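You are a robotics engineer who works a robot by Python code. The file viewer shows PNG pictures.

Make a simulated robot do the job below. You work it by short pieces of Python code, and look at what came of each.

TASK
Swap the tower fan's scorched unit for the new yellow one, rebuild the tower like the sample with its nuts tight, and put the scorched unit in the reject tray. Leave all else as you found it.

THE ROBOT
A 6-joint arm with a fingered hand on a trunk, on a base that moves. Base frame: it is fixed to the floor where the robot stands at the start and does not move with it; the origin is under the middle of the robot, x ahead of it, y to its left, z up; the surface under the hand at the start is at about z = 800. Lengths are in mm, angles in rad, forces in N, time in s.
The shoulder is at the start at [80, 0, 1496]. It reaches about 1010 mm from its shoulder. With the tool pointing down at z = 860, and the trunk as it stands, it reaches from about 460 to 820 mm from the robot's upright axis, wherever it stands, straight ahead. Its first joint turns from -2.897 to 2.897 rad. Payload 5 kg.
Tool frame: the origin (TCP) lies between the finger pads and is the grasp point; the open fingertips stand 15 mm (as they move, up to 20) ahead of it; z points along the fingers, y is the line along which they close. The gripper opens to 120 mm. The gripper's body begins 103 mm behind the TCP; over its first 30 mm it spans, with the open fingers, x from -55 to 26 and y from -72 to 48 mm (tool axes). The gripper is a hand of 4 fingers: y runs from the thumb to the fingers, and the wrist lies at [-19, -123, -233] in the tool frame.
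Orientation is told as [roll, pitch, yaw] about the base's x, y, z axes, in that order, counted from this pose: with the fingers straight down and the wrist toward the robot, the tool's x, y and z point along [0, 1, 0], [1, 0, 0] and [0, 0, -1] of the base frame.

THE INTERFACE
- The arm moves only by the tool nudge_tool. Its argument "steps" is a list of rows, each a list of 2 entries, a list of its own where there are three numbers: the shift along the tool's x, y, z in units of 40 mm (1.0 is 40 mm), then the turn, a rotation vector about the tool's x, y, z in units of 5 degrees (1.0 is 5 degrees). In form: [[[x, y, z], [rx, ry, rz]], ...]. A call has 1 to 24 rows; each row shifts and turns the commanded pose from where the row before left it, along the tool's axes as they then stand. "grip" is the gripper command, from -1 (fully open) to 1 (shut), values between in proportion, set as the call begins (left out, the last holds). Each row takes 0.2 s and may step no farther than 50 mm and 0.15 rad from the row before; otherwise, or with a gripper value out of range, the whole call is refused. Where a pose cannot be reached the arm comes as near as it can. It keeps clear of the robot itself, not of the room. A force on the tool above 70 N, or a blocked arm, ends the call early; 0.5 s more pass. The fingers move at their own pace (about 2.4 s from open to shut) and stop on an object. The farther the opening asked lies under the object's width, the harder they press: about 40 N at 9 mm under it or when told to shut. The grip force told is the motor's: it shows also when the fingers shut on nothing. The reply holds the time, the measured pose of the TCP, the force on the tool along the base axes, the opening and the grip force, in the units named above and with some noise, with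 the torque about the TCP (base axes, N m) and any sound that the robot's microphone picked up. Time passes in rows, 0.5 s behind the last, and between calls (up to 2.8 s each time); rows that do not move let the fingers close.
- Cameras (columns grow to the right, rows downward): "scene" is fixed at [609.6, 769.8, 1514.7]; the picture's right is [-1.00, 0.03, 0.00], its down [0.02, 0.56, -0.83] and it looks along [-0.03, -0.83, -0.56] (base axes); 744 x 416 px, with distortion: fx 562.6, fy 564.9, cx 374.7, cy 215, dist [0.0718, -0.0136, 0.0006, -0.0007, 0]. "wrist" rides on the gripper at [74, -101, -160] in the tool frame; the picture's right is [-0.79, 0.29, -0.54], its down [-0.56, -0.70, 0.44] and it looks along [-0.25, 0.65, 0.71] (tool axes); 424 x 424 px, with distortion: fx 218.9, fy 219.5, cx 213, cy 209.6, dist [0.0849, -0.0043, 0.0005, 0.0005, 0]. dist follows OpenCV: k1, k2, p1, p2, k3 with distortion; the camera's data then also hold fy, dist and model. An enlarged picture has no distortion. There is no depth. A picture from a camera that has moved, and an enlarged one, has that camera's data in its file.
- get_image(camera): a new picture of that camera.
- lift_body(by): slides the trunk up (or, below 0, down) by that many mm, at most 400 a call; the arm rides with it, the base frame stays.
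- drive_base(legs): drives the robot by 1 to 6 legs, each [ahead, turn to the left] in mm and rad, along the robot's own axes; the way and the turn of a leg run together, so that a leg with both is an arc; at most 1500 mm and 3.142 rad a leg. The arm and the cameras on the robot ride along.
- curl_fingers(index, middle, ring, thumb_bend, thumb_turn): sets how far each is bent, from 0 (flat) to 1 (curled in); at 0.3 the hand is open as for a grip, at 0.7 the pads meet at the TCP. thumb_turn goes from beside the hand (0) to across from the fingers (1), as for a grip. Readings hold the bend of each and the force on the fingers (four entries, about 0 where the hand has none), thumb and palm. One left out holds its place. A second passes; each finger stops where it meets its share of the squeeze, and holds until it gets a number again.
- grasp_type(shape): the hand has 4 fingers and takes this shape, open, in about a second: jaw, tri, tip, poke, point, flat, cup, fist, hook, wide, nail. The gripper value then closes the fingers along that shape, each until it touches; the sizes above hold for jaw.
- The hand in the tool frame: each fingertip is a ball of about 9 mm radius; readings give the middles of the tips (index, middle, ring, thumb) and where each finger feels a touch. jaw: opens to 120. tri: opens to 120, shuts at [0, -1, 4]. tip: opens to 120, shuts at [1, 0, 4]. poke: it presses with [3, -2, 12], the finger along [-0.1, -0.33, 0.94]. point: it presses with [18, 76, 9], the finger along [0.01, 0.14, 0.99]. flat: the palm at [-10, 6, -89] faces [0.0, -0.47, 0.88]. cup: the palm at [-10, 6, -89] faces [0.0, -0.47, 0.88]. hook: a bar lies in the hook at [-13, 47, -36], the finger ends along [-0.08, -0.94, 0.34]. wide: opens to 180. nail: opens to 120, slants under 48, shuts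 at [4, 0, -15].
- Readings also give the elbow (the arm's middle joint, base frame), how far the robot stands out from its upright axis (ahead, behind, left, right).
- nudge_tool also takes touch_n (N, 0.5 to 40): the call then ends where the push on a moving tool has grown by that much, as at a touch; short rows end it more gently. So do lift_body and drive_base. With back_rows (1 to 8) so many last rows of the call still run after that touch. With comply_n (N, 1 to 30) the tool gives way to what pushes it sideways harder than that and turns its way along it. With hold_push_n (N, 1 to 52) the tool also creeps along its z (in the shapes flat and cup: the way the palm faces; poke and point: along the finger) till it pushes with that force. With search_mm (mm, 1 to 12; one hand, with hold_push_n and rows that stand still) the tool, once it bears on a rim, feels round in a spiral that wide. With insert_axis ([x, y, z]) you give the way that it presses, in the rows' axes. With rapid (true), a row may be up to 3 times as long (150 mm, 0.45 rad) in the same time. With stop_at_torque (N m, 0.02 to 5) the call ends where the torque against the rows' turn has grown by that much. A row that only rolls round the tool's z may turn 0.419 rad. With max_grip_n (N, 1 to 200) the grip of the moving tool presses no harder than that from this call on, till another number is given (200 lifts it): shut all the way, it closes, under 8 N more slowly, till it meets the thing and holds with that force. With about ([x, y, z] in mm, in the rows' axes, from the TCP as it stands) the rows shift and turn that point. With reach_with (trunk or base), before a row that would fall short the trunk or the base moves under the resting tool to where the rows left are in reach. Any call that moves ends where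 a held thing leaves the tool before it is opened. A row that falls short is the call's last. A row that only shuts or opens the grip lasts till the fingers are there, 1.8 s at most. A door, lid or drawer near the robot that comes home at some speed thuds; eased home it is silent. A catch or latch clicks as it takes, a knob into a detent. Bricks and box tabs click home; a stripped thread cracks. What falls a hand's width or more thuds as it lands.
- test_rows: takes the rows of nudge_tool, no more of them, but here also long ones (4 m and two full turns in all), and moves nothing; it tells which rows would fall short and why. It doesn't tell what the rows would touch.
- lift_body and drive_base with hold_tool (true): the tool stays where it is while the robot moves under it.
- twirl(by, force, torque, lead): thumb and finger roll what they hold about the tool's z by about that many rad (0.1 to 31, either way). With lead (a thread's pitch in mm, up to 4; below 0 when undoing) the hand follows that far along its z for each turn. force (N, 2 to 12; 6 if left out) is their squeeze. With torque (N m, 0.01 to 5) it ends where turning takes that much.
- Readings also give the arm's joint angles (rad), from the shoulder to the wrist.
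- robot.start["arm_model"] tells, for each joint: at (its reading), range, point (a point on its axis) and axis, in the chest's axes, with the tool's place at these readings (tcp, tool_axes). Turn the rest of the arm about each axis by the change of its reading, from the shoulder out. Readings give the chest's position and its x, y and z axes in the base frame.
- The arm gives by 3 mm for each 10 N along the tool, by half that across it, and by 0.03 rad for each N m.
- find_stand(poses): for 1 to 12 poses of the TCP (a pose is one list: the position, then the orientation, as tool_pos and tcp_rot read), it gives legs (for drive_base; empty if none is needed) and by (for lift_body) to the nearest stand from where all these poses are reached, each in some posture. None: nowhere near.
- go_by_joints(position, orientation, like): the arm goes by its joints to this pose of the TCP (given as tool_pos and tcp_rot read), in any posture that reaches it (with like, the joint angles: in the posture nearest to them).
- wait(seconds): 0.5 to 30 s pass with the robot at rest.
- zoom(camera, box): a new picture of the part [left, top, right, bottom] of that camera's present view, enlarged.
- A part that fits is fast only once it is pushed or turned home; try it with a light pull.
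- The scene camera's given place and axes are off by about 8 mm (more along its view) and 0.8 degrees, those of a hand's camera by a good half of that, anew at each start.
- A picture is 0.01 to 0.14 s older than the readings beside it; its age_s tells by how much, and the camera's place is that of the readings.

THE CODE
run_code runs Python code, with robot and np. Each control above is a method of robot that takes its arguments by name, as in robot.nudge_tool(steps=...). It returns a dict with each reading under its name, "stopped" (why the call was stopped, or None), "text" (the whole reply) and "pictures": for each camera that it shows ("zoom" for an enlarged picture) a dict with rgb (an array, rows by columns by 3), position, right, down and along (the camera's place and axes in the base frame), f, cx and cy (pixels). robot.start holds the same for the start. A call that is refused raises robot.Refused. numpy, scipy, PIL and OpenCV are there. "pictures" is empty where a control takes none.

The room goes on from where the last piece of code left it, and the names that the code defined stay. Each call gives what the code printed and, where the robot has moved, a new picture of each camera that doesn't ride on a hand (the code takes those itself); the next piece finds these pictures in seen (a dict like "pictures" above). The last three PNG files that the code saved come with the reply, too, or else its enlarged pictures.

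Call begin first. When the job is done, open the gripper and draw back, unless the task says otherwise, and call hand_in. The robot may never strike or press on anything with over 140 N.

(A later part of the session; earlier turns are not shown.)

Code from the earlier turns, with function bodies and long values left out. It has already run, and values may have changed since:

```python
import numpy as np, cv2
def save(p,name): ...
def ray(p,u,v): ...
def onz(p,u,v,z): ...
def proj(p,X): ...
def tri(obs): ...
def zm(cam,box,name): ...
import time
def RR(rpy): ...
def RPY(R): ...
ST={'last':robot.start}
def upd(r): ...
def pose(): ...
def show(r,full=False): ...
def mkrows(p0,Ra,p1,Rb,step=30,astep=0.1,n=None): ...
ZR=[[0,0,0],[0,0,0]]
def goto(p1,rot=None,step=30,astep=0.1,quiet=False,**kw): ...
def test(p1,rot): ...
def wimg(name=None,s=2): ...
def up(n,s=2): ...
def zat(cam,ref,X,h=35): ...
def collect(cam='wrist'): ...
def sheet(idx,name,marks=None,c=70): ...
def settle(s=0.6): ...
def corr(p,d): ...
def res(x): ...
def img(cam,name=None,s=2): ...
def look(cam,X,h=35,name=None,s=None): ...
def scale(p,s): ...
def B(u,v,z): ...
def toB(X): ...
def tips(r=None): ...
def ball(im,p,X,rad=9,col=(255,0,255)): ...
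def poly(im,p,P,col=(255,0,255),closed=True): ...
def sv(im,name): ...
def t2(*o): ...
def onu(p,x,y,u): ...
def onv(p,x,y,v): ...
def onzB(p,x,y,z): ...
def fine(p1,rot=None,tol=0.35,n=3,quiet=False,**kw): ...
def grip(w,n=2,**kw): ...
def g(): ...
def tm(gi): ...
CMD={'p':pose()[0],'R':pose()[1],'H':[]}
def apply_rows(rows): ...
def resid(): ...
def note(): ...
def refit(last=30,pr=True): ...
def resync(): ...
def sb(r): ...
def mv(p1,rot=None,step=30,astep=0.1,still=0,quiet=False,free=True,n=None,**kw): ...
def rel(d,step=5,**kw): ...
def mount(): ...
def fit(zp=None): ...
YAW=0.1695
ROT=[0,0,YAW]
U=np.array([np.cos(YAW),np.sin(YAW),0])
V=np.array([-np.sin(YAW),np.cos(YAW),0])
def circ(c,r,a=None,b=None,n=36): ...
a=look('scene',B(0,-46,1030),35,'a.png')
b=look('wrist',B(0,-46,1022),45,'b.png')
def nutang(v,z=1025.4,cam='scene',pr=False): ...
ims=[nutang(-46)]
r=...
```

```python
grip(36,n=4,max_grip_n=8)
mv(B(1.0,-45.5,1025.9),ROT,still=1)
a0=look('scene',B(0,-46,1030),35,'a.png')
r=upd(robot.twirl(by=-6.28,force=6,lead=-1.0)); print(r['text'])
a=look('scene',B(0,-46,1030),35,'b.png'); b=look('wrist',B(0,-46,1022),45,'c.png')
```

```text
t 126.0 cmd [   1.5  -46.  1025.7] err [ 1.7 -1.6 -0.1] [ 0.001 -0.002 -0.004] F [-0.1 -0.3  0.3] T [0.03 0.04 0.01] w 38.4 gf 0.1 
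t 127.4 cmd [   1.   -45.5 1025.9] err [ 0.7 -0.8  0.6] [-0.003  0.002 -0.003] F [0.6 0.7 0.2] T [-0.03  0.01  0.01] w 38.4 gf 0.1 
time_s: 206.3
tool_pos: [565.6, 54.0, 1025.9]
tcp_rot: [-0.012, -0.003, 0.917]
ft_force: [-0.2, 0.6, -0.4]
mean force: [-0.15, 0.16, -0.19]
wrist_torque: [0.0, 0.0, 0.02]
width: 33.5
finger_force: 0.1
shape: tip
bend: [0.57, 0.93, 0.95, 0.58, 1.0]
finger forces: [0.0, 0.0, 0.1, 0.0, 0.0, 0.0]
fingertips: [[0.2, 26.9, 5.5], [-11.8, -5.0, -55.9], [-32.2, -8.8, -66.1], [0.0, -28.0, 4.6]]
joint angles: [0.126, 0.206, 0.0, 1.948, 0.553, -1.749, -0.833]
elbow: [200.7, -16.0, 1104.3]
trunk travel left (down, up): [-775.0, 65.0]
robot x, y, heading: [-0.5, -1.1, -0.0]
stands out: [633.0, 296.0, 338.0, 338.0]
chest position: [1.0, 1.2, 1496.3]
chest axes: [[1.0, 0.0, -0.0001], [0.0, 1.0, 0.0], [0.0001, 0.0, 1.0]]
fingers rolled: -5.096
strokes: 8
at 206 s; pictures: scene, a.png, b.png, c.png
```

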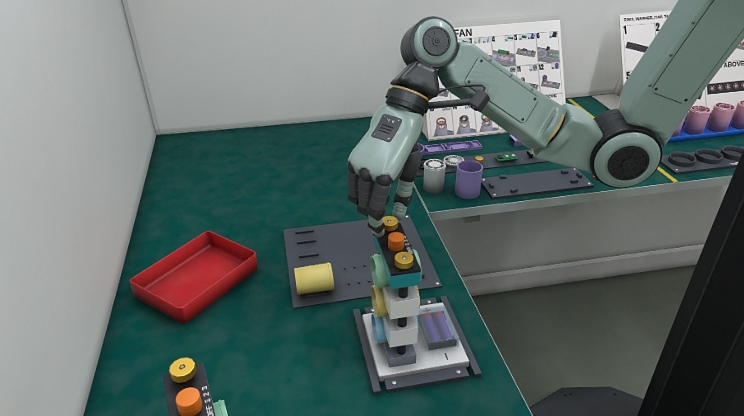

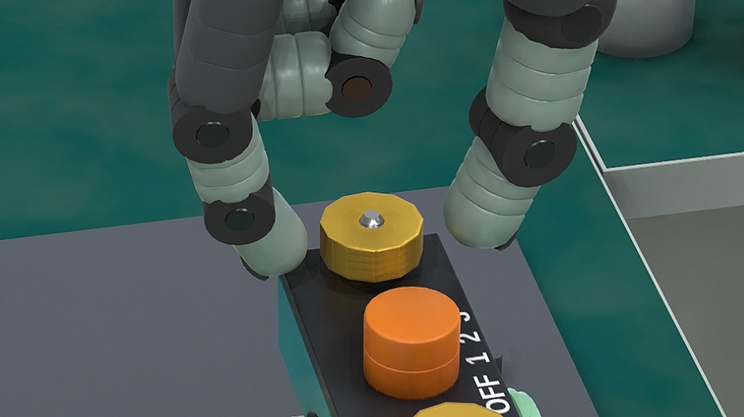

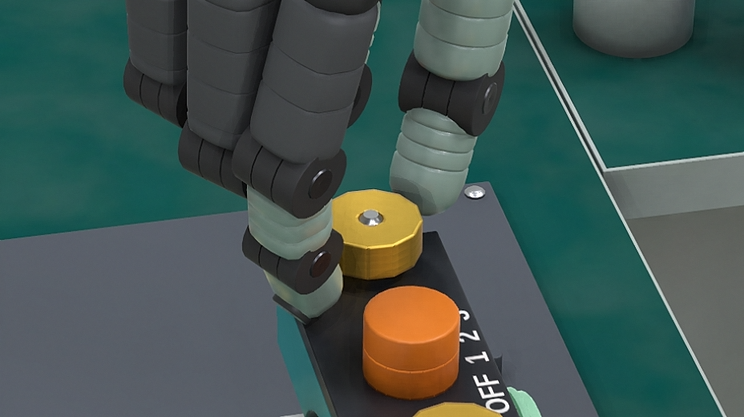

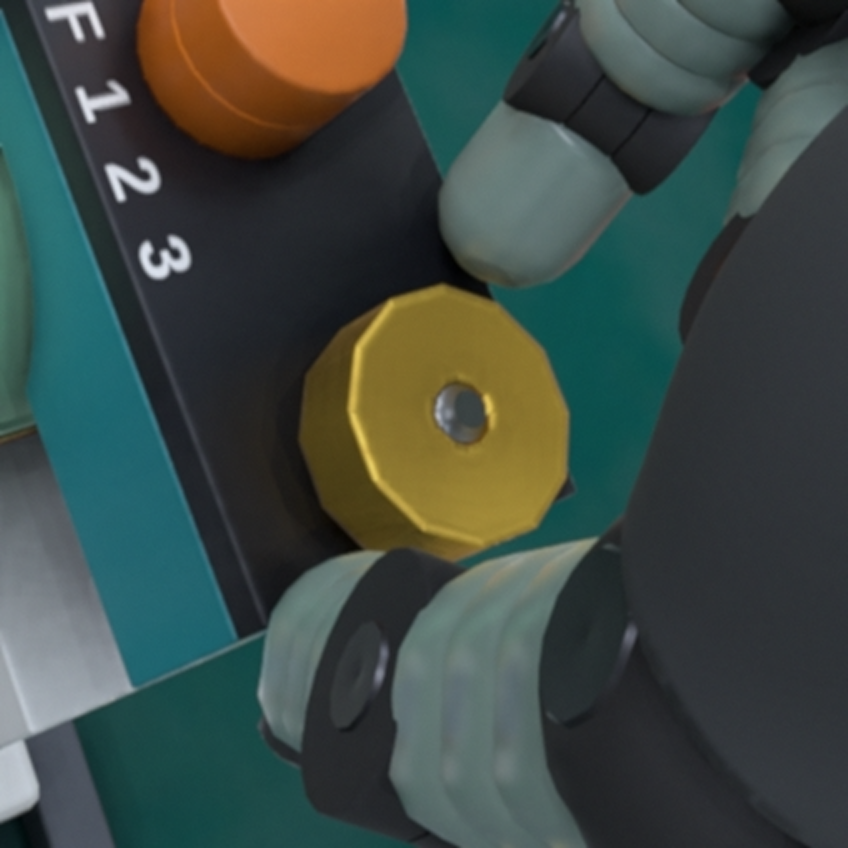

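```python
resync()
mv(B(1.0,-46,1026.5),ROT,still=2)
t0=time.time()
r=upd(robot.twirl(by=-19,force=6,lead=-1.0)); print(r['text']); print(time.time()-t0)
a=look('scene',B(0,-46,1030),35,'b.png'); b=look('wrist',B(0,-46,1025),45,'c.png')
```

```text
t 208.4 cmd [   1.   -46.  1026.5] err [0.5 0.3 0.9] [0.003 0.001 0.   ] F [-0.2 -0.2  0.2] T [-0.01 -0.02 -0.01] w 33.5 gf 0.1 
time_s: 267.4
tool_pos: [564.6, 53.3, 1043.0]
tcp_rot: [-0.008, -0.003, 1.057]
ft_force: [-0.5, 0.7, 3.8]
wrist_torque: [0.01, 0.06, -0.02]
width: 0.3
finger_force: 4.9
shape: tip
bend: [0.66, 0.93, 0.95, 0.7, 1.0]
finger forces: [2.6, 0.0, 0.0, 0.1, 3.0, 0.0]
fingertips: [[3.1, 8.4, 6.2], [-12.1, -4.4, -55.4], [-33.1, -8.9, -67.0], [0.5, -8.0, 3.6]]
touch: [[2.1, 9.7, 12.8], -, -, [2.6, -10.1, 13.6]]
joint angles: [0.141, 0.26, 0.0, 1.916, 0.621, -1.843, -0.927]
elbow: [221.5, -19.9, 1113.2]
trunk travel left (down, up): [-775.0, 65.0]
robot x, y, heading: [-0.5, -1.1, -0.0]
stands out: [632.0, 296.0, 338.0, 338.0]
chest position: [-0.6, -0.6, 1496.1]
chest axes: [[1.0, 0.0, 0.0004], [0.0, 1.0, -0.0001], [-0.0004, 0.0001, 1.0]]
fingers rolled: -6.109
strokes: 6
stopped: the grip shut on nothing
129.02640509605408
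at 267 s; pictures: scene, b.png, c.png
```

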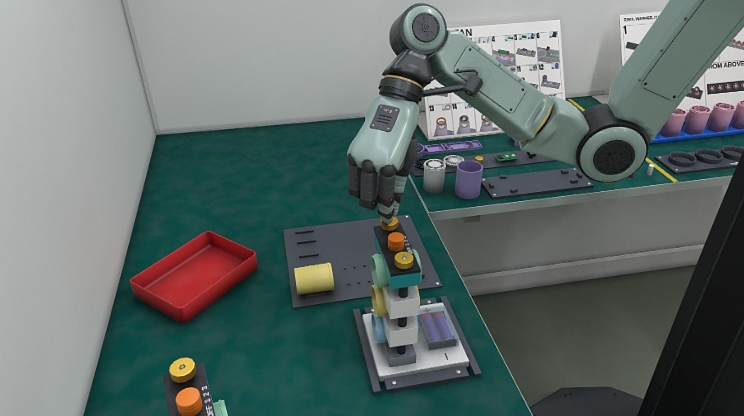

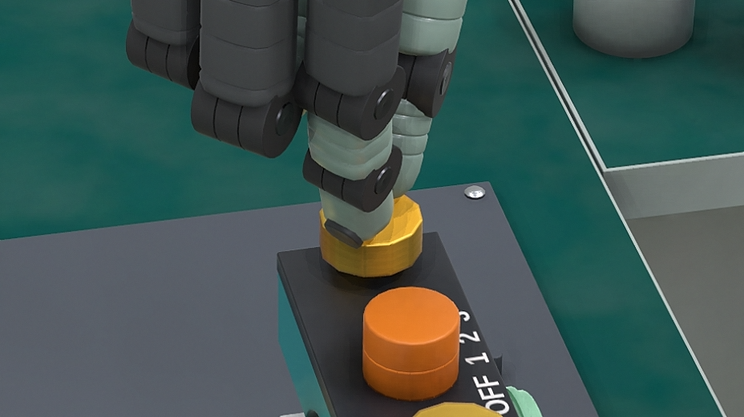

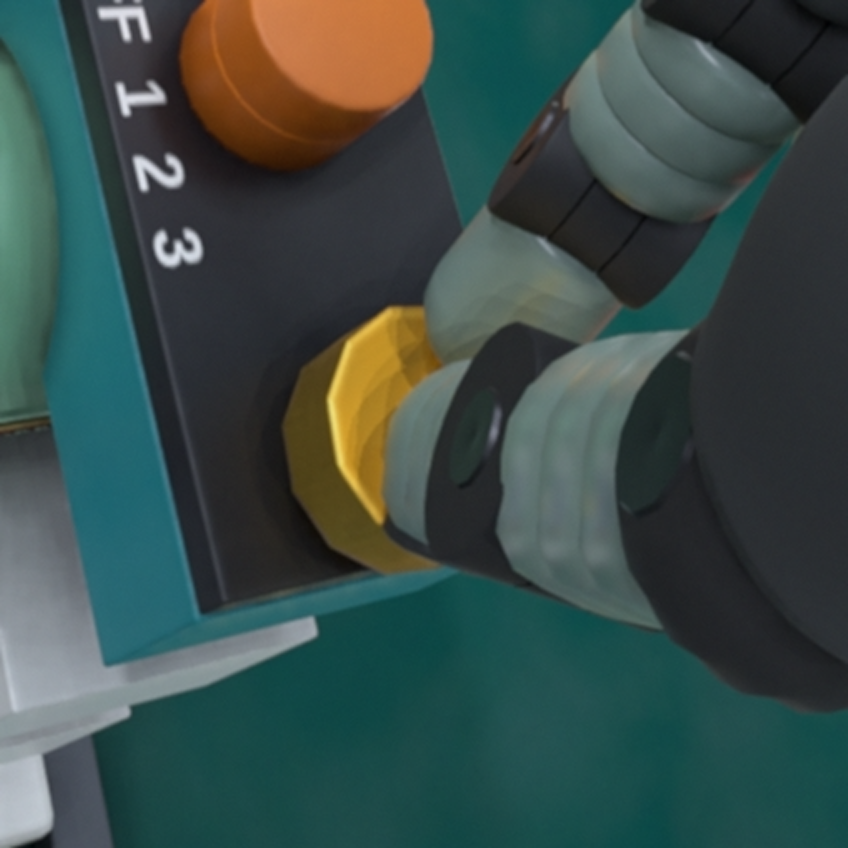

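```python
resync(); print(r['robot x, y, heading'])
grip(40,n=3)
mv(B(1.0,-46,1045),ROT,still=1)
mv(B(1.0,-46,1027),ROT,step=4,still=2,touch_n=3)
a=look('scene',B(0,-46,1030),35,'a.png'); b=look('wrist',B(0,-46,1025),45,'b.png')
r=grip(0,n=8,max_grip_n=8)
for i in range(3): rel([0,0,1],still=2,free=False)
c=look('scene',B(0,-46,1030),35,'c.png')
```

```text
[-0.5, -1.1, -0.0]
t 269.3 cmd [   3.7  -45.7 1043. ] err [-0.  -0.1 -0.2] [-0.002  0.001  0.   ] F [-0.  0.  0.] T [-0.01 -0.03  0.04] w 40.4 gf 0.1 
t 271.7 cmd [   1.  -46. 1045.] err [ 0.4  0.2 -3.1] [-0.     0.001 -0.   ] F [ 0.4  0.  -0.4] T [-0.01  0.   -0.05] w 40.4 gf 0.1 
t 273.3 cmd [   1.  -46. 1027.] err [ 0.3  0.6 -3.6] [-0.001  0.001  0.002] F [-0.1  0.  -0.1] T [-0.04 -0.03  0.02] w 40.4 gf 0.0 
t 276.2 cmd [   1.  -46. 1027.] err [ 0.2  1.  -2.6] [-0.001 -0.     0.001] F [-0.9 -0.3  2.7] T [ 0.26 -0.17  0.  ] w 20.1 gf 0.6 
t 277.9 cmd [   1.  -46. 1028.] err [ 0.6  1.  -3.2] [ 0.    -0.002 -0.   ] F [-1.5 -0.4  3.9] T [-0.01 -0.03  0.02] w 16.0 gf 8.6 
t 278.7 cmd [   1.  -46. 1029.] err [-0.   0.  -2.5] [ 0.    -0.001  0.   ] F [-1.1 -0.6  4.9] T [-0.04 -0.01  0.03] w 15.9 gf 7.9 
t 279.3 cmd [   1.  -46. 1030.] err [-0.5  0.2 -3.7] [-0.001  0.001  0.002] F [-2.  -0.5  0.6] T [-0.03 -0.01  0.  ] w 16.0 gf 7.9
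at 279 s; pictures: scene, a.png, b.png, c.png
```

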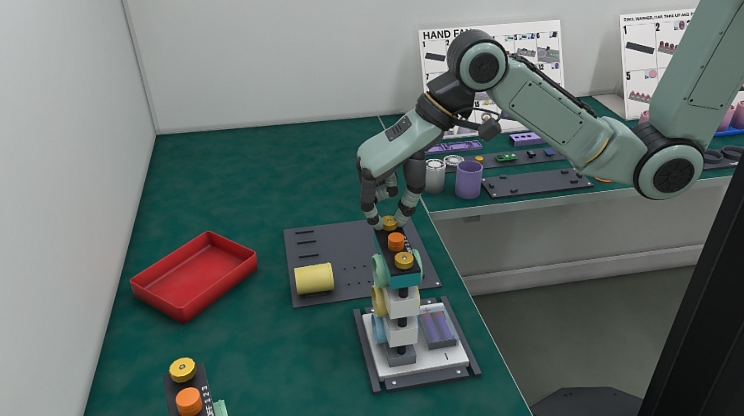

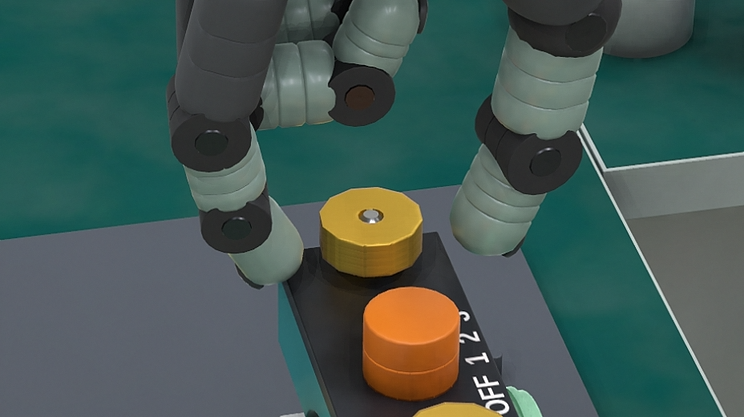

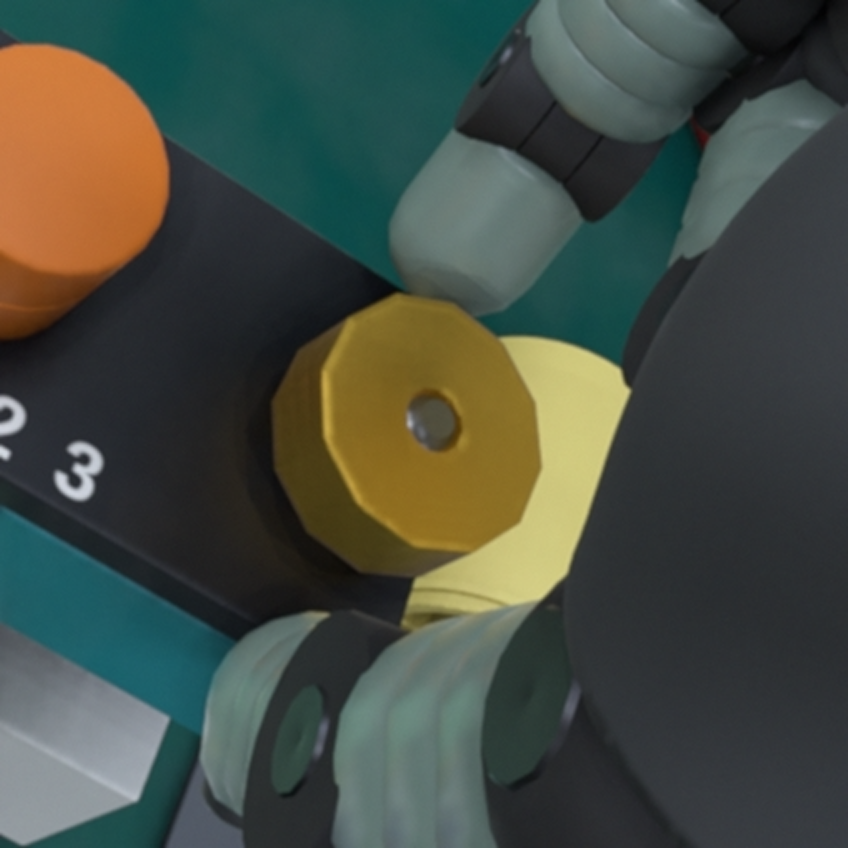

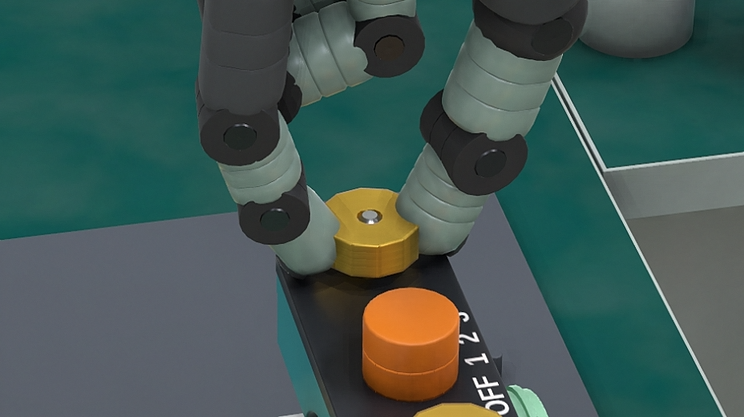

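```python
CMD['H']=CMD['H'][2:]; refit()
for i in range(3): rel([0,0,0.7],still=2,free=False)
c=look('scene',B(0,-46,1030),35,'c.png')
```

```text
refit 1 [ 0.1547  0.6425 -3.6    -0.0012  0.0008  0.0015] rms [0. 0. 0. 0. 0. 0.]
t 280.0 cmd [   1.3  -45.4 1027.1] err [-0.7 -0.4 -0.9] [ 0.001  0.    -0.001] F [-2.1  0.2  0.1] T [ 0.02 -0.01  0.02] w 16.0 gf 8.2 
t 280.7 cmd [   1.3  -45.4 1027.8] err [-0.8 -0.4 -1.2] [ 0.001  0.    -0.001] F [-1.  -0.1 -2. ] T [0.02 0.01 0.  ] w 15.9 gf 7.9 
t 281.4 cmd [   1.3  -45.4 1028.5] err [-0.9 -0.4 -1.8] [ 0.001  0.    -0.001] F [-0.9  0.4 -2.5] T [ 0.01 -0.02  0.01] w 15.9 gf 8.0
at 281 s; pictures: scene, c.png
```

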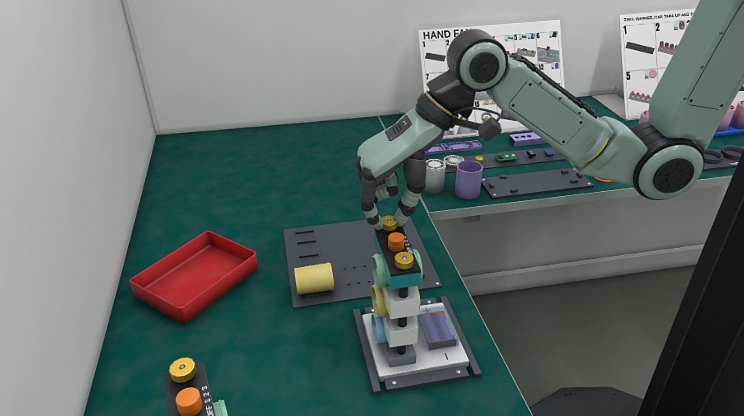

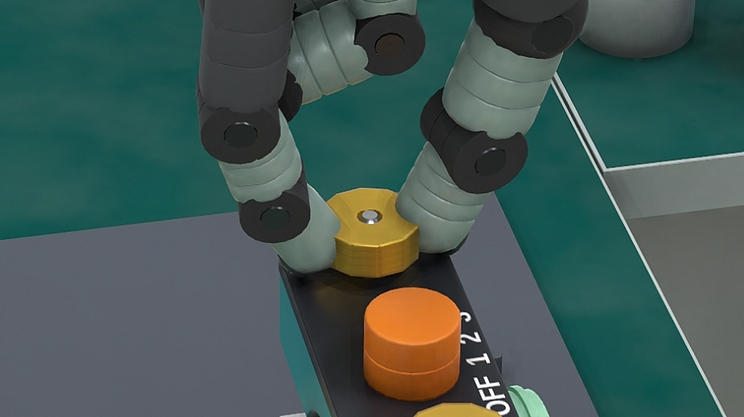

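```python
grip(36,n=3)
mv(B(1.0,-45.7,1028),ROT,still=1)
def nutz(v,zg,name=None):
    # lowest edge of the nut's yellow side in the scene picture, on the line through its axis
    p=look('scene',B(0,v,1030),35,name)
    im=p['rgb'].astype(int); yel=(im[...,0]-im[...,2]>60)&(im[...,1]>0.62*im[...,0])&(im[...,0]>80)
    x,y=proj(p,B(0,v,zg)); col=yel[:,int(x)-10:int(x)+11].mean(1)
    lo=int(y)+20
    ys=[k for k in range(int(y)-45,int(y)+75) if col[k]>0.5]
    o,d=ray(p,x,min(ys)-0.5); dh=np.linalg.norm(d[:2]); s=(np.linalg.norm((B(0,v,0)-o)[:2])+13.4)/dh
    ztop=(o+s*d)[2]
    o,d=ray(p,x,max(ys)+0.5); dh=np.linalg.norm(d[:2]); s=(np.linalg.norm((B(0,v,0)-o)[:2])-13.4)/dh
    return round(ztop,2),round((o+s*d)[2],2)
print(nutz(-46,1027),nutz(46,1025))
t0=time.time()
r=upd(robot.twirl(by=-6.28,force=5)); print(r['text']); print(time.time()-t0)
print(nutz(-46,1027,'a.png'))
```

```text
t 283.8 cmd [   1.3  -45.4 1028.5] err [-0.  -0.   0.2] [ 0.002  0.    -0.003] F [ 0.2 -0.  -0.5] T [-0.02 -0.03  0.01] w 36.4 gf 0.0 
t 284.3 cmd [   1.   -45.7 1028. ] err [0.3 0.3 0.6] [ 0.001 -0.001  0.004] F [-0.2 -0.4 -0.1] T [0.   0.01 0.  ] w 36.4 gf 0.0 
(np.float64(1027.14), np.float64(1017.78)) (np.float64(1025.28), np.float64(1016.21))
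time_s: 309.4
tool_pos: [561.4, 53.5, 1027.8]
tcp_rot: [0.001, 0.0, 0.169]
ft_force: [-0.2, 1.6, -0.3]
mean force: [1.03, 0.29, 0.04]
wrist_torque: [-0.02, -0.01, 0.03]
width: 29.8
finger_force: 0.1
shape: tip
bend: [0.58, 0.94, 0.96, 0.61, 1.0]
finger forces: [0.0, 0.0, 0.0, 0.1, 0.1, 0.1]
fingertips: [[1.8, 26.2, 5.3], [-10.8, -3.7, -56.9], [-32.9, -7.8, -66.5], [-1.2, -23.0, 3.9]]
joint angles: [-0.035, 0.068, 0.0, 2.133, 0.08, -1.56, -0.108]
elbow: [144.6, 0.5, 1092.2]
trunk travel left (down, up): [-775.0, 65.0]
robot x, y, heading: [-0.5, -1.1, -0.0]
stands out: [616.0, 296.0, 338.0, 338.0]
chest position: [-1.0, 0.3, 1496.1]
chest axes: [[1.0, 0.0, -0.0001], [0.0, 1.0, 0.0], [0.0001, 0.0, 1.0]]
fingers rolled: -6.231
strokes: 11
84.47469139099121
(np.float64(1028.4), np.float64(1019.05))
at 309 s; pictures: scene, a.png
```

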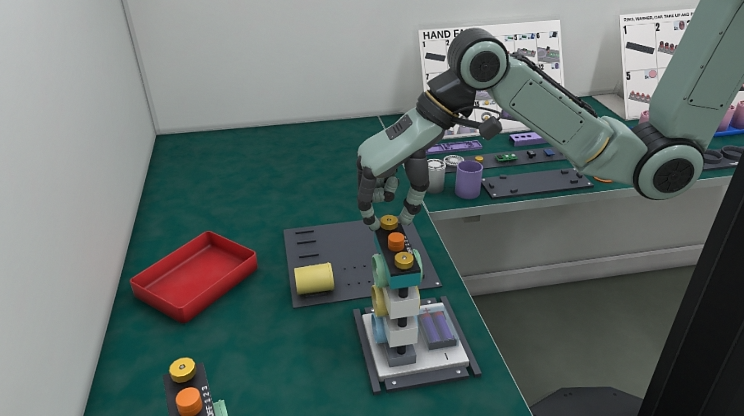

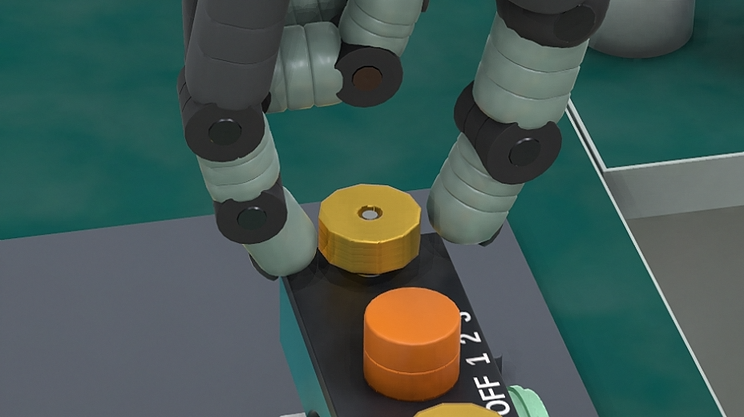

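```python
def pulltest(v,zt,g=6):
    grip(0,n=2,max_grip_n=g)
    for k in range(6):
        r=ST['last']
        if r['finger_force']>0.8*g and r['width']>10: break
        settle(0.5)
    f0=settle(0.5)['mean force'][2]
    r=rel([0,0,2],step=1,still=3,free=False)
    f1=r['mean force'][2]; z1=nutz(v,zt+1)
    print('pull',f0,f1,z1)
    return f1-f0,z1
NV=-46; zt=1028.4
for it in range(2):
    mv(B(1.0,NV+0.3,zt+0.5),ROT,quiet=True)
    r=upd(robot.twirl(by=-6.28,force=5)); print(r['fingers rolled'],r['stopped'],r['width'])
    z=nutz(NV,zt+1,'a.png'); print(z); zt=z[0]
df,z=pulltest(NV,zt); c=look('scene',B(0,NV,1030),35,'c.png')
```

```text
-6.248 None 32.9
(np.float64(1029.67), np.float64(1020.31))
-6.283 None 30.9
(np.float64(1029.67), np.float64(1020.31))
t 357.6 cmd [   1.   -45.7 1030.2] err [-0.1 -0.2  1.5] [-0.002 -0.     0.   ] F [0.6 0.  0. ] T [-0.02  0.   -0.02] w 23.1 gf 5.5 
t 359.3 cmd [   1.   -45.7 1032.2] err [-0.5 -0.6  1. ] [0.001 0.002 0.002] F [ 0.8  0.5 -0.5] T [0.   0.01 0.01] w 22.7 gf 5.8 
pull -0.01 -0.46 (np.float64(1032.2), np.float64(1022.83))
at 359 s; pictures: scene, a.png, c.png
```

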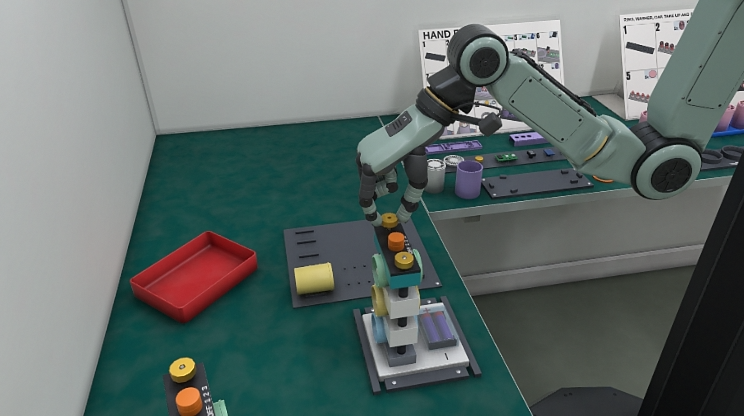

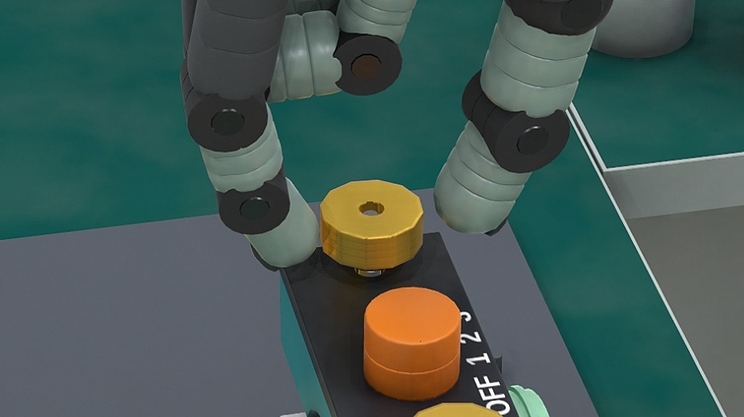

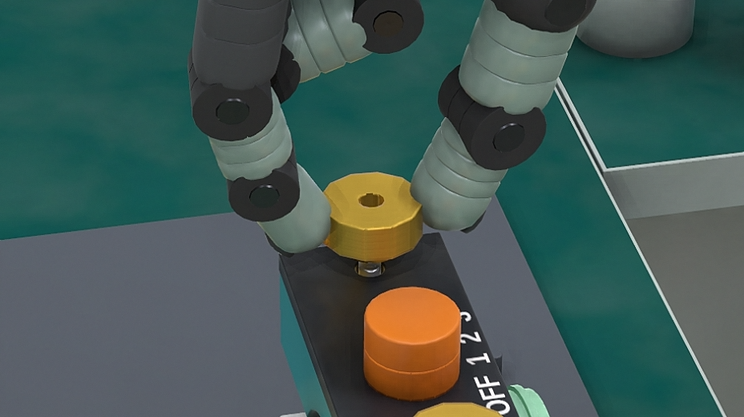

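```python
r=rel([0,0,8],step=2,touch_n=4,free=False)
r=rel([0,0,22],step=5,still=1)
a=look('scene',B(0,-46,1045),35,'a.png'); b=look('wrist',CMD['p'],45,'b.png')
print(r['fingertips'],r.get('touch'))
```

```text
t 360.6 cmd [   1.   -45.7 1040.2] err [ 0.2 -1.2  2.3] [-0.001  0.002 -0.   ] F [2.5 0.9 0.6] T [ 0.03 -0.01  0.02] w 18.7 gf 6.2 
t 361.7 cmd [   1.   -45.7 1048.1] err [-1.4 -1.5  0. ] [-0.001  0.002 -0.   ] F [-0.2  0.7  0.7] T [ 0.03 -0.04  0.01] w 5.1 gf 0.0 STOP stopped in row 4: the held thing left the tool; the commanded pose is now the measured one
[[2.3, 12.1, 4.9], [-11.4, -3.5, -56.0], [-33.0, -9.3, -66.5], [-0.2, -11.1, 3.1]] None
at 362 s; pictures: scene, a.png, b.png
```

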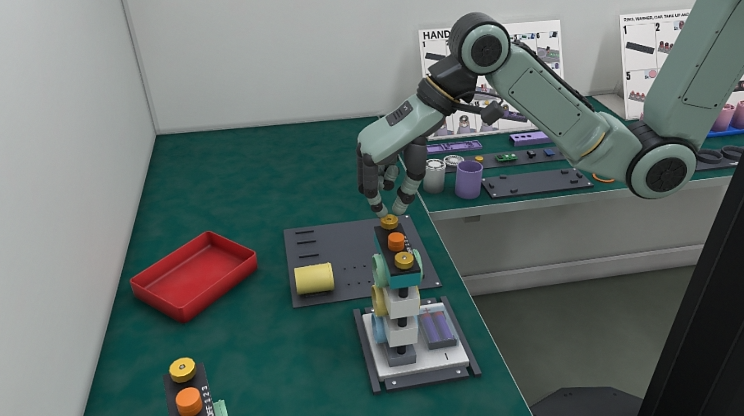

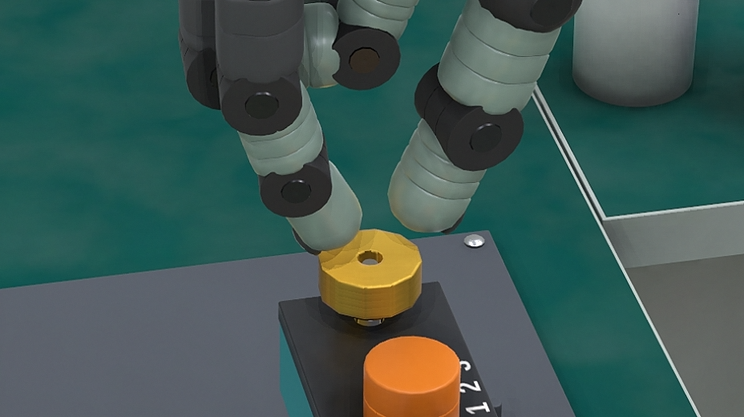

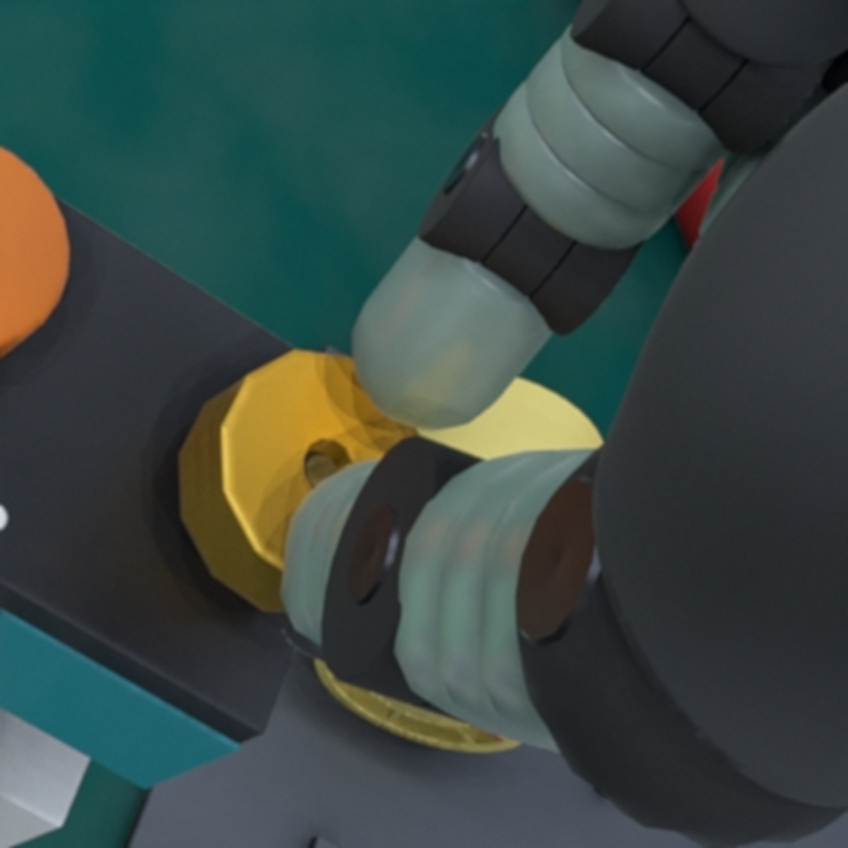

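```python
resync(); grip(40,n=3)
for P in[(3,-44,1056),(-2,-48,1050),(0,-46,1044),(0.5,-46,1036)]: mv(B(*P),ROT,still=1)
refit()
z=nutz(NV,1030); print(z)
mv(B(0.7,-46,1027.3),ROT,step=3,still=1,touch_n=3)
def close(g,wmin=5,tmax=10):
    r=upd(robot.nudge_tool(steps=[ZR]*2,grip=1.0,max_grip_n=g)); w=r['width']
    for k in range(tmax):
        r=settle(0.5)
        if abs(r['width']-w)<0.25 and (r['finger_force']>0.75*g or r['width']<wmin): break
        w=r['width']
    sb(r); print(' ff',r['finger forces'],'tips',r['fingertips'],'touch',r.get('touch')); return r
close(6)
a=look('scene',B(0,-46,1035),35,'a.png')
for i in range(3): r=rel([0,0,2.5],step=1.3,still=2,free=False); print(nutz(NV,1032+2.5*i))
b=look('scene',B(0,-46,1035),35,'b.png')
```

```text
t 363.2 cmd [  -0.4  -47.2 1048.1] err [0.  0.  0.1] [0. 0. 0.] F [-0.1 -0.2  0.2] T [0.   0.02 0.  ] w 39.3 gf 0.1 
t 363.8 cmd [   3.  -44. 1056.] err [ 0.6  1.2 -0.4] [-0.001  0.003 -0.   ] F [-0.7 -0.1  0.3] T [-0.    0.05  0.  ] w 39.3 gf 0.1 
t 364.4 cmd [  -2.  -48. 1050.] err [0.4 0.7 0.4] [-0.001  0.002 -0.   ] F [-0.6  0.1  0.4] T [-0.01 -0.02  0.  ] w 39.3 gf 0.0 
t 365.0 cmd [  -0.  -46. 1044.] err [-1.5  0.8 -0.9] [-0.     0.001  0.001] F [ 0.  -0.3 -0.3] T [ 0.02 -0.01 -0.01] w 39.3 gf 0.0 
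t 365.6 cmd [   0.5  -46.  1036. ] err [ 0.5  1.5 -0.3] [-0.     0.001  0.001] F [-0.1 -0.3 -1.5] T [-0.   -0.01  0.01] w 39.3 gf 0.0 
refit 5 [-0.1434  0.8184 -0.24   -0.0006  0.0013  0.0004] rms [0.7678 0.5557 0.4302 0.0006 0.0009 0.0009]
(np.float64(1029.35), np.float64(1019.99))
t 366.6 cmd [   0.7  -46.  1027.3] err [ 1.5 -0.6  0.9] [ 0.    -0.001 -0.   ] F [0.1 0.1 0.6] T [-0.02 -0.01 -0.01] w 39.3 gf 0.1 
t 369.0 cmd [   0.7  -46.  1027.3] err [ 1.9 -0.7  0.5] [ 0.    -0.001 -0.   ] F [ 2.4 -0.6  0.2] T [-0.01 -0.03 -0.03] w 22.3 gf 5.8 
 ff [6.1, 0.1, 0.0, 0.1, 3.9, 0.0] tips [[1.6, 19.6, 4.8], [-10.5, -3.6, -67.3], [-33.5, -5.5, -76.7], [0.1, -20.0, 3.4]] touch [[1.2, 13.7, 4.9], None, None, [0.7, -11.3, 3.1]]
t 370.0 cmd [   0.7  -46.  1029.8] err [ 1.4 -0.8 -1.2] [-0.     0.001 -0.   ] F [ 2.9 -1.1 -2. ] T [-0.01 -0.04 -0.06] w 22.0 gf 6.1 
(np.float64(1029.35), np.float64(1019.99))
t 370.9 cmd [   0.7  -46.  1032.3] err [0.3 0.7 0. ] [-0.001  0.003  0.001] F [ 1.2  0.  -1.1] T [0.01 0.03 0.01] w 21.8 gf 5.9 
(np.float64(1032.83), np.float64(1023.15))
t 371.8 cmd [   0.7  -46.  1034.8] err [ 0.6 -0.3 -0.6] [-0.001 -0.    -0.001] F [ 2.4  0.2 -1.9] T [0. 0. 0.] w 21.8 gf 5.9 
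(np.float64(1034.71), np.float64(1025.03))
at 372 s; pictures: scene, a.png, b.png
```

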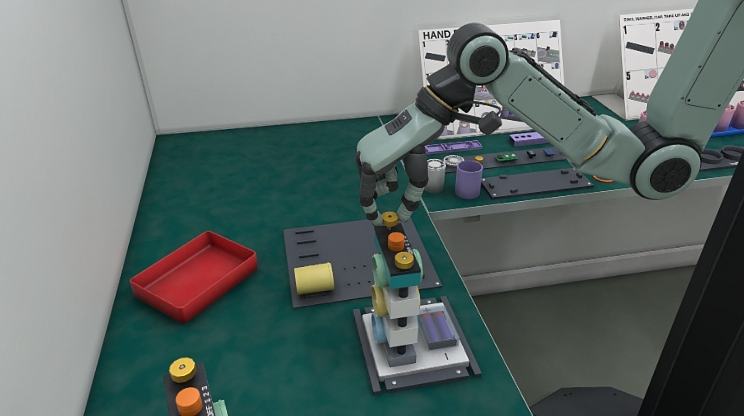

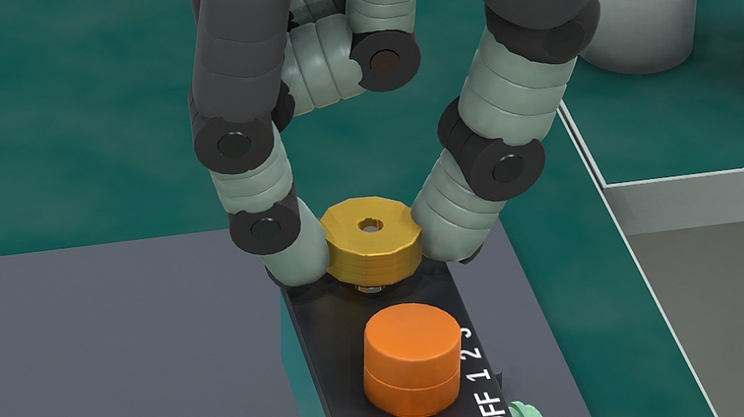

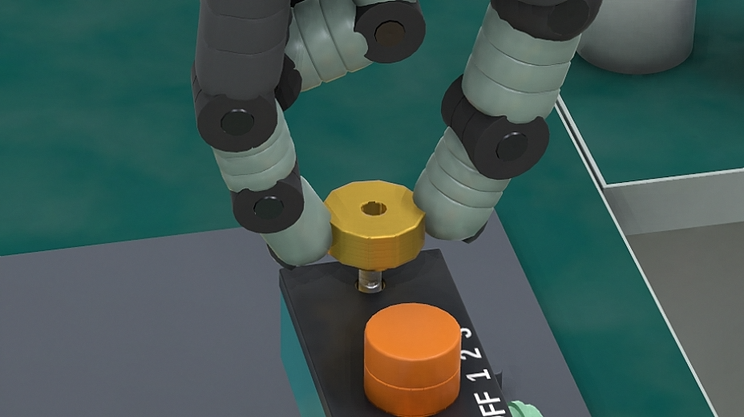

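```python
rel([1.0,0,0],still=3,free=False)
for i in range(4):
    r=rel([0,0,2.5],step=1.3,still=3,free=False); print(nutz(NV,CMD['p'][2]))
    if r['stopped'] or r['width']<20.5: break
b=look('scene',B(0,-46,1035),35,'b.png');c=look('wrist',CMD['p'],45,'c.png')
```

```text
t 372.7 cmd [   1.7  -46.  1034.8] err [ 0.4 -1.2  1.8] [-0.001 -0.    -0.001] F [ 0.7 -0.1 -0.8] T [0.   0.   0.01] w 21.8 gf 6.1 
t 373.8 cmd [   1.7  -46.  1037.3] err [ 0.7 -0.1 -0.7] [-0.001 -0.    -0.001] F [ 0.4  0.5 -0.7] T [-0.03  0.01 -0.01] w 21.3 gf 6.2 
(np.float64(1037.22), np.float64(1027.22))
t 374.9 cmd [   1.7  -46.  1039.8] err [-0.2 -1.1  1.3] [-0.001 -0.    -0.001] F [-0.2 -0.  -0.3] T [-0.03  0.01  0.02] w 21.1 gf 5.9 
(np.float64(1040.66), np.float64(1030.66))
t 376.0 cmd [   1.7  -46.  1042.3] err [ 0.8 -2.3  1.7] [-0.001 -0.    -0.001] F [ 0.1  0.  -0.3] T [ 0.01 -0.04  0.  ] w 19.7 gf 5.6 
(np.float64(1042.53), np.float64(1032.84))
at 376 s; pictures: scene, b.png, c.png
```

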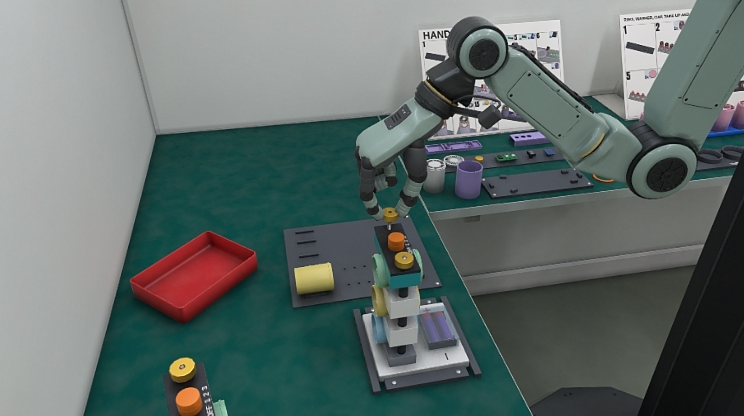

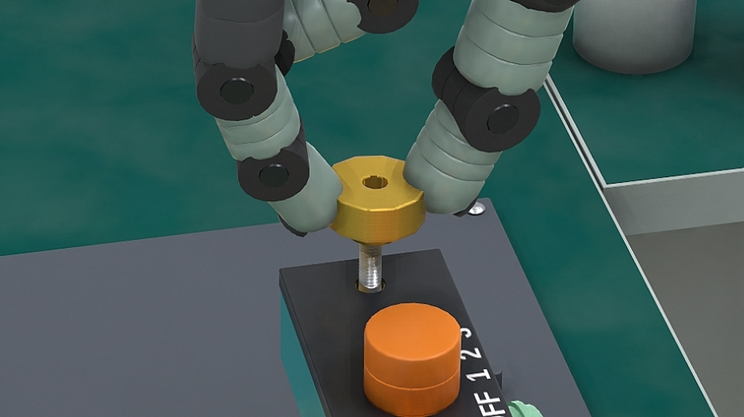

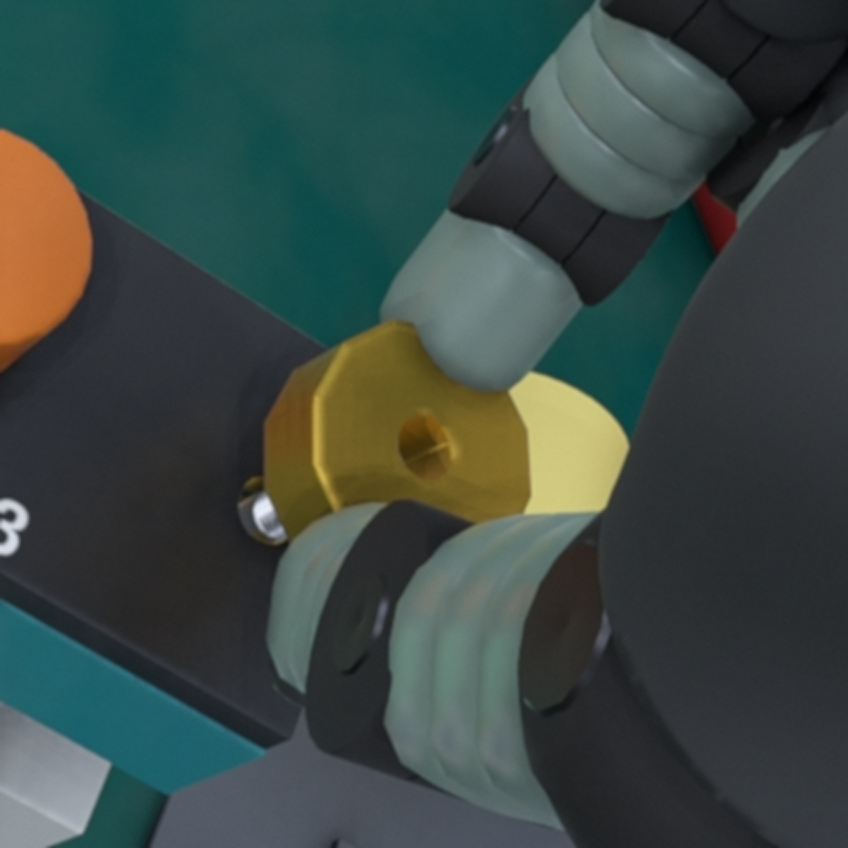

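```python
for i in range(2):
    r=settle(0.5); sb(r); print(r['finger forces'],r['fingertips'],r.get('touch'))
b=look('scene',B(0,-46,1035),17,'b.png');c=look('wrist',CMD['p'],35,'c.png')
```

```text
t 376.5 cmd [   1.7  -46.  1042.3] err [ 0.9 -2.3  1.7] [-0.001 -0.    -0.001] F [ 0.1  0.2 -0.3] T [-0.03 -0.01  0.  ] w 19.7 gf 6.4 
[3.7, 0.1, 0.0, 0.1, 3.6, 0.0] [[2.5, 16.6, 3.5], [-11.6, -3.2, -68.9], [-32.6, -5.0, -77.3], [0.6, -17.8, 2.1]] [[1.9, 12.9, 3.7], None, None, [1.7, -13.1, 2.6]]
t 377.1 cmd [   1.7  -46.  1042.3] err [ 0.8 -2.2  1.6] [-0.001 -0.    -0.001] F [ 0.1  0.  -0.3] T [ 0.01  0.03 -0.03] w 19.7 gf 5.9 
[3.6, 0.1, 0.0, 0.0, 3.5, 0.0] [[2.5, 16.6, 3.5], [-11.6, -3.2, -68.9], [-32.6, -5.0, -77.3], [0.6, -17.8, 2.1]] [[2.1, 11.5, 4.3], None, None, [0.4, -13.7, 3.6]]
at 377 s; pictures: scene, b.png, c.png
```

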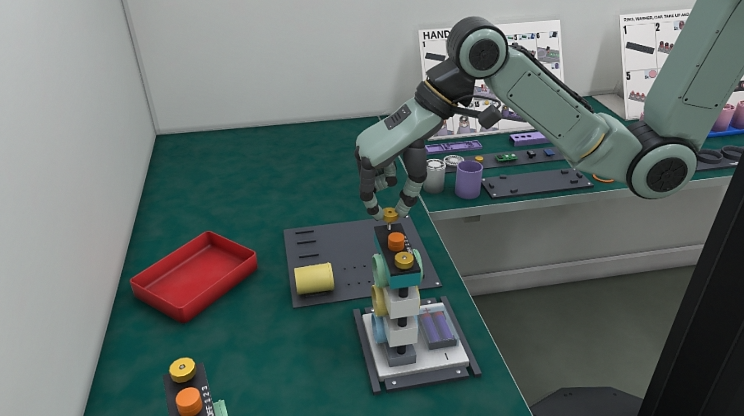

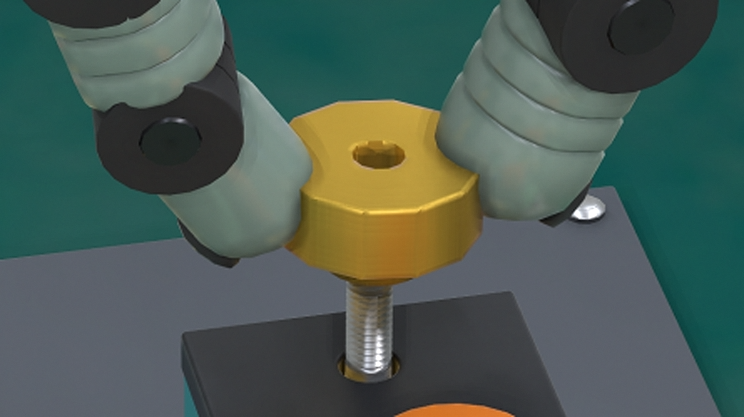

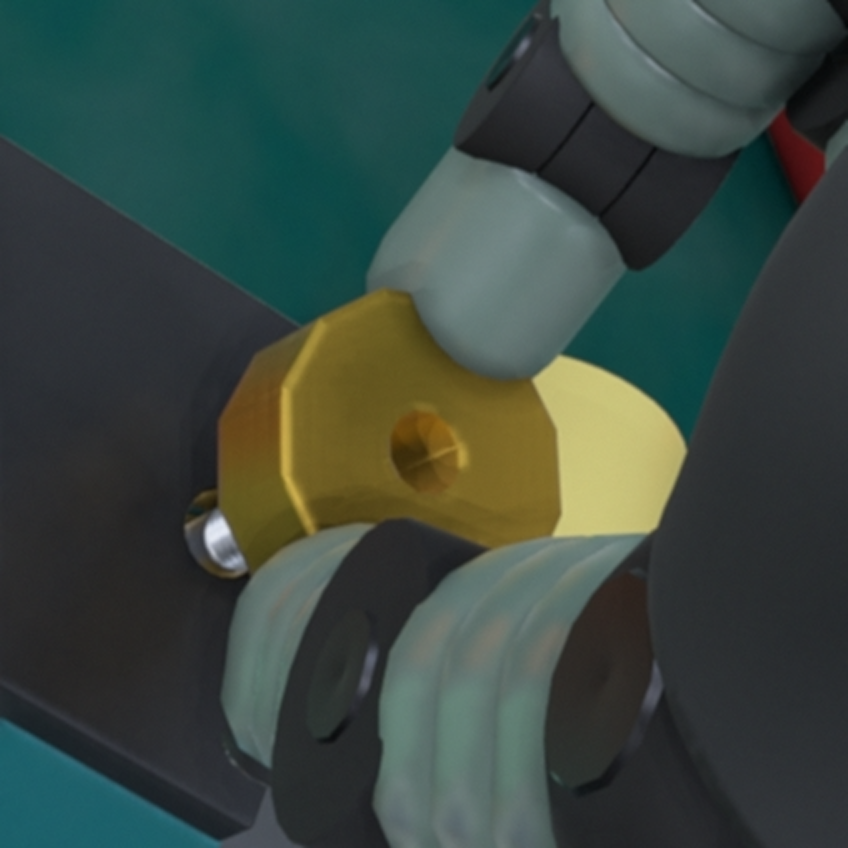

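```python
r=rel([0,0,6],step=1.5,still=1)
r=rel([0,0,14],step=4,still=1)
a=look('scene',CMD['p'],20,'a.png')
r=mv(B(0,-200,1055),step=15,still=1)
if not r['stopped']:
    r=mv(B(-95,-305,900),step=15,still=1)
if not r['stopped']:
    r=mv(B(-95,-305,845),step=10,still=1); refit()
b=look('scene',CMD['p'],25,'b.png');c=look('wrist',CMD['p'],45,'c.png')
```

```text
t 378.2 cmd [   1.7  -46.  1048.3] err [-0.2 -2.   0.7] [-0.001 -0.    -0.001] F [-0.8  0.2  0.6] T [-0.03 -0.    0.02] w 19.6 gf 5.6 
t 379.4 cmd [   1.7  -46.  1062.3] err [-0.2 -2.3  0.4] [-0.001 -0.    -0.001] F [-0.3  1.   0.6] T [-0.01 -0.03 -0.04] w 19.6 gf 6.2 
t 382.2 cmd [  -0. -200. 1055.] err [ 0.9 -0.7 -1.4] [0.001 0.    0.001] F [-0.3 -0.9  0.2] T [0.02 0.01 0.  ] w 18.5 gf 5.3 
t 385.3 cmd [ -95. -305.  900.] err [-0.2 -0.4 -1.8] [0.002 0.    0.001] F [-1.  -0.1 -0.2] T [0.01 0.04 0.02] w 18.9 gf 5.9 
t 386.9 cmd [ -95. -305.  845.] err [ 0.9 -0.6 -1. ] [0.002 0.002 0.001] F [-0.5  0.6 -1.2] T [-0.   -0.01  0.01] w 18.0 gf 5.7 
refit 11 [ 0.3381 -0.5458 -0.2     0.0014 -0.0001  0.0003] rms [0.737  0.8561 0.7412 0.001  0.001  0.0012]
at 387 s; pictures: scene, a.png, b.png, c.png
```

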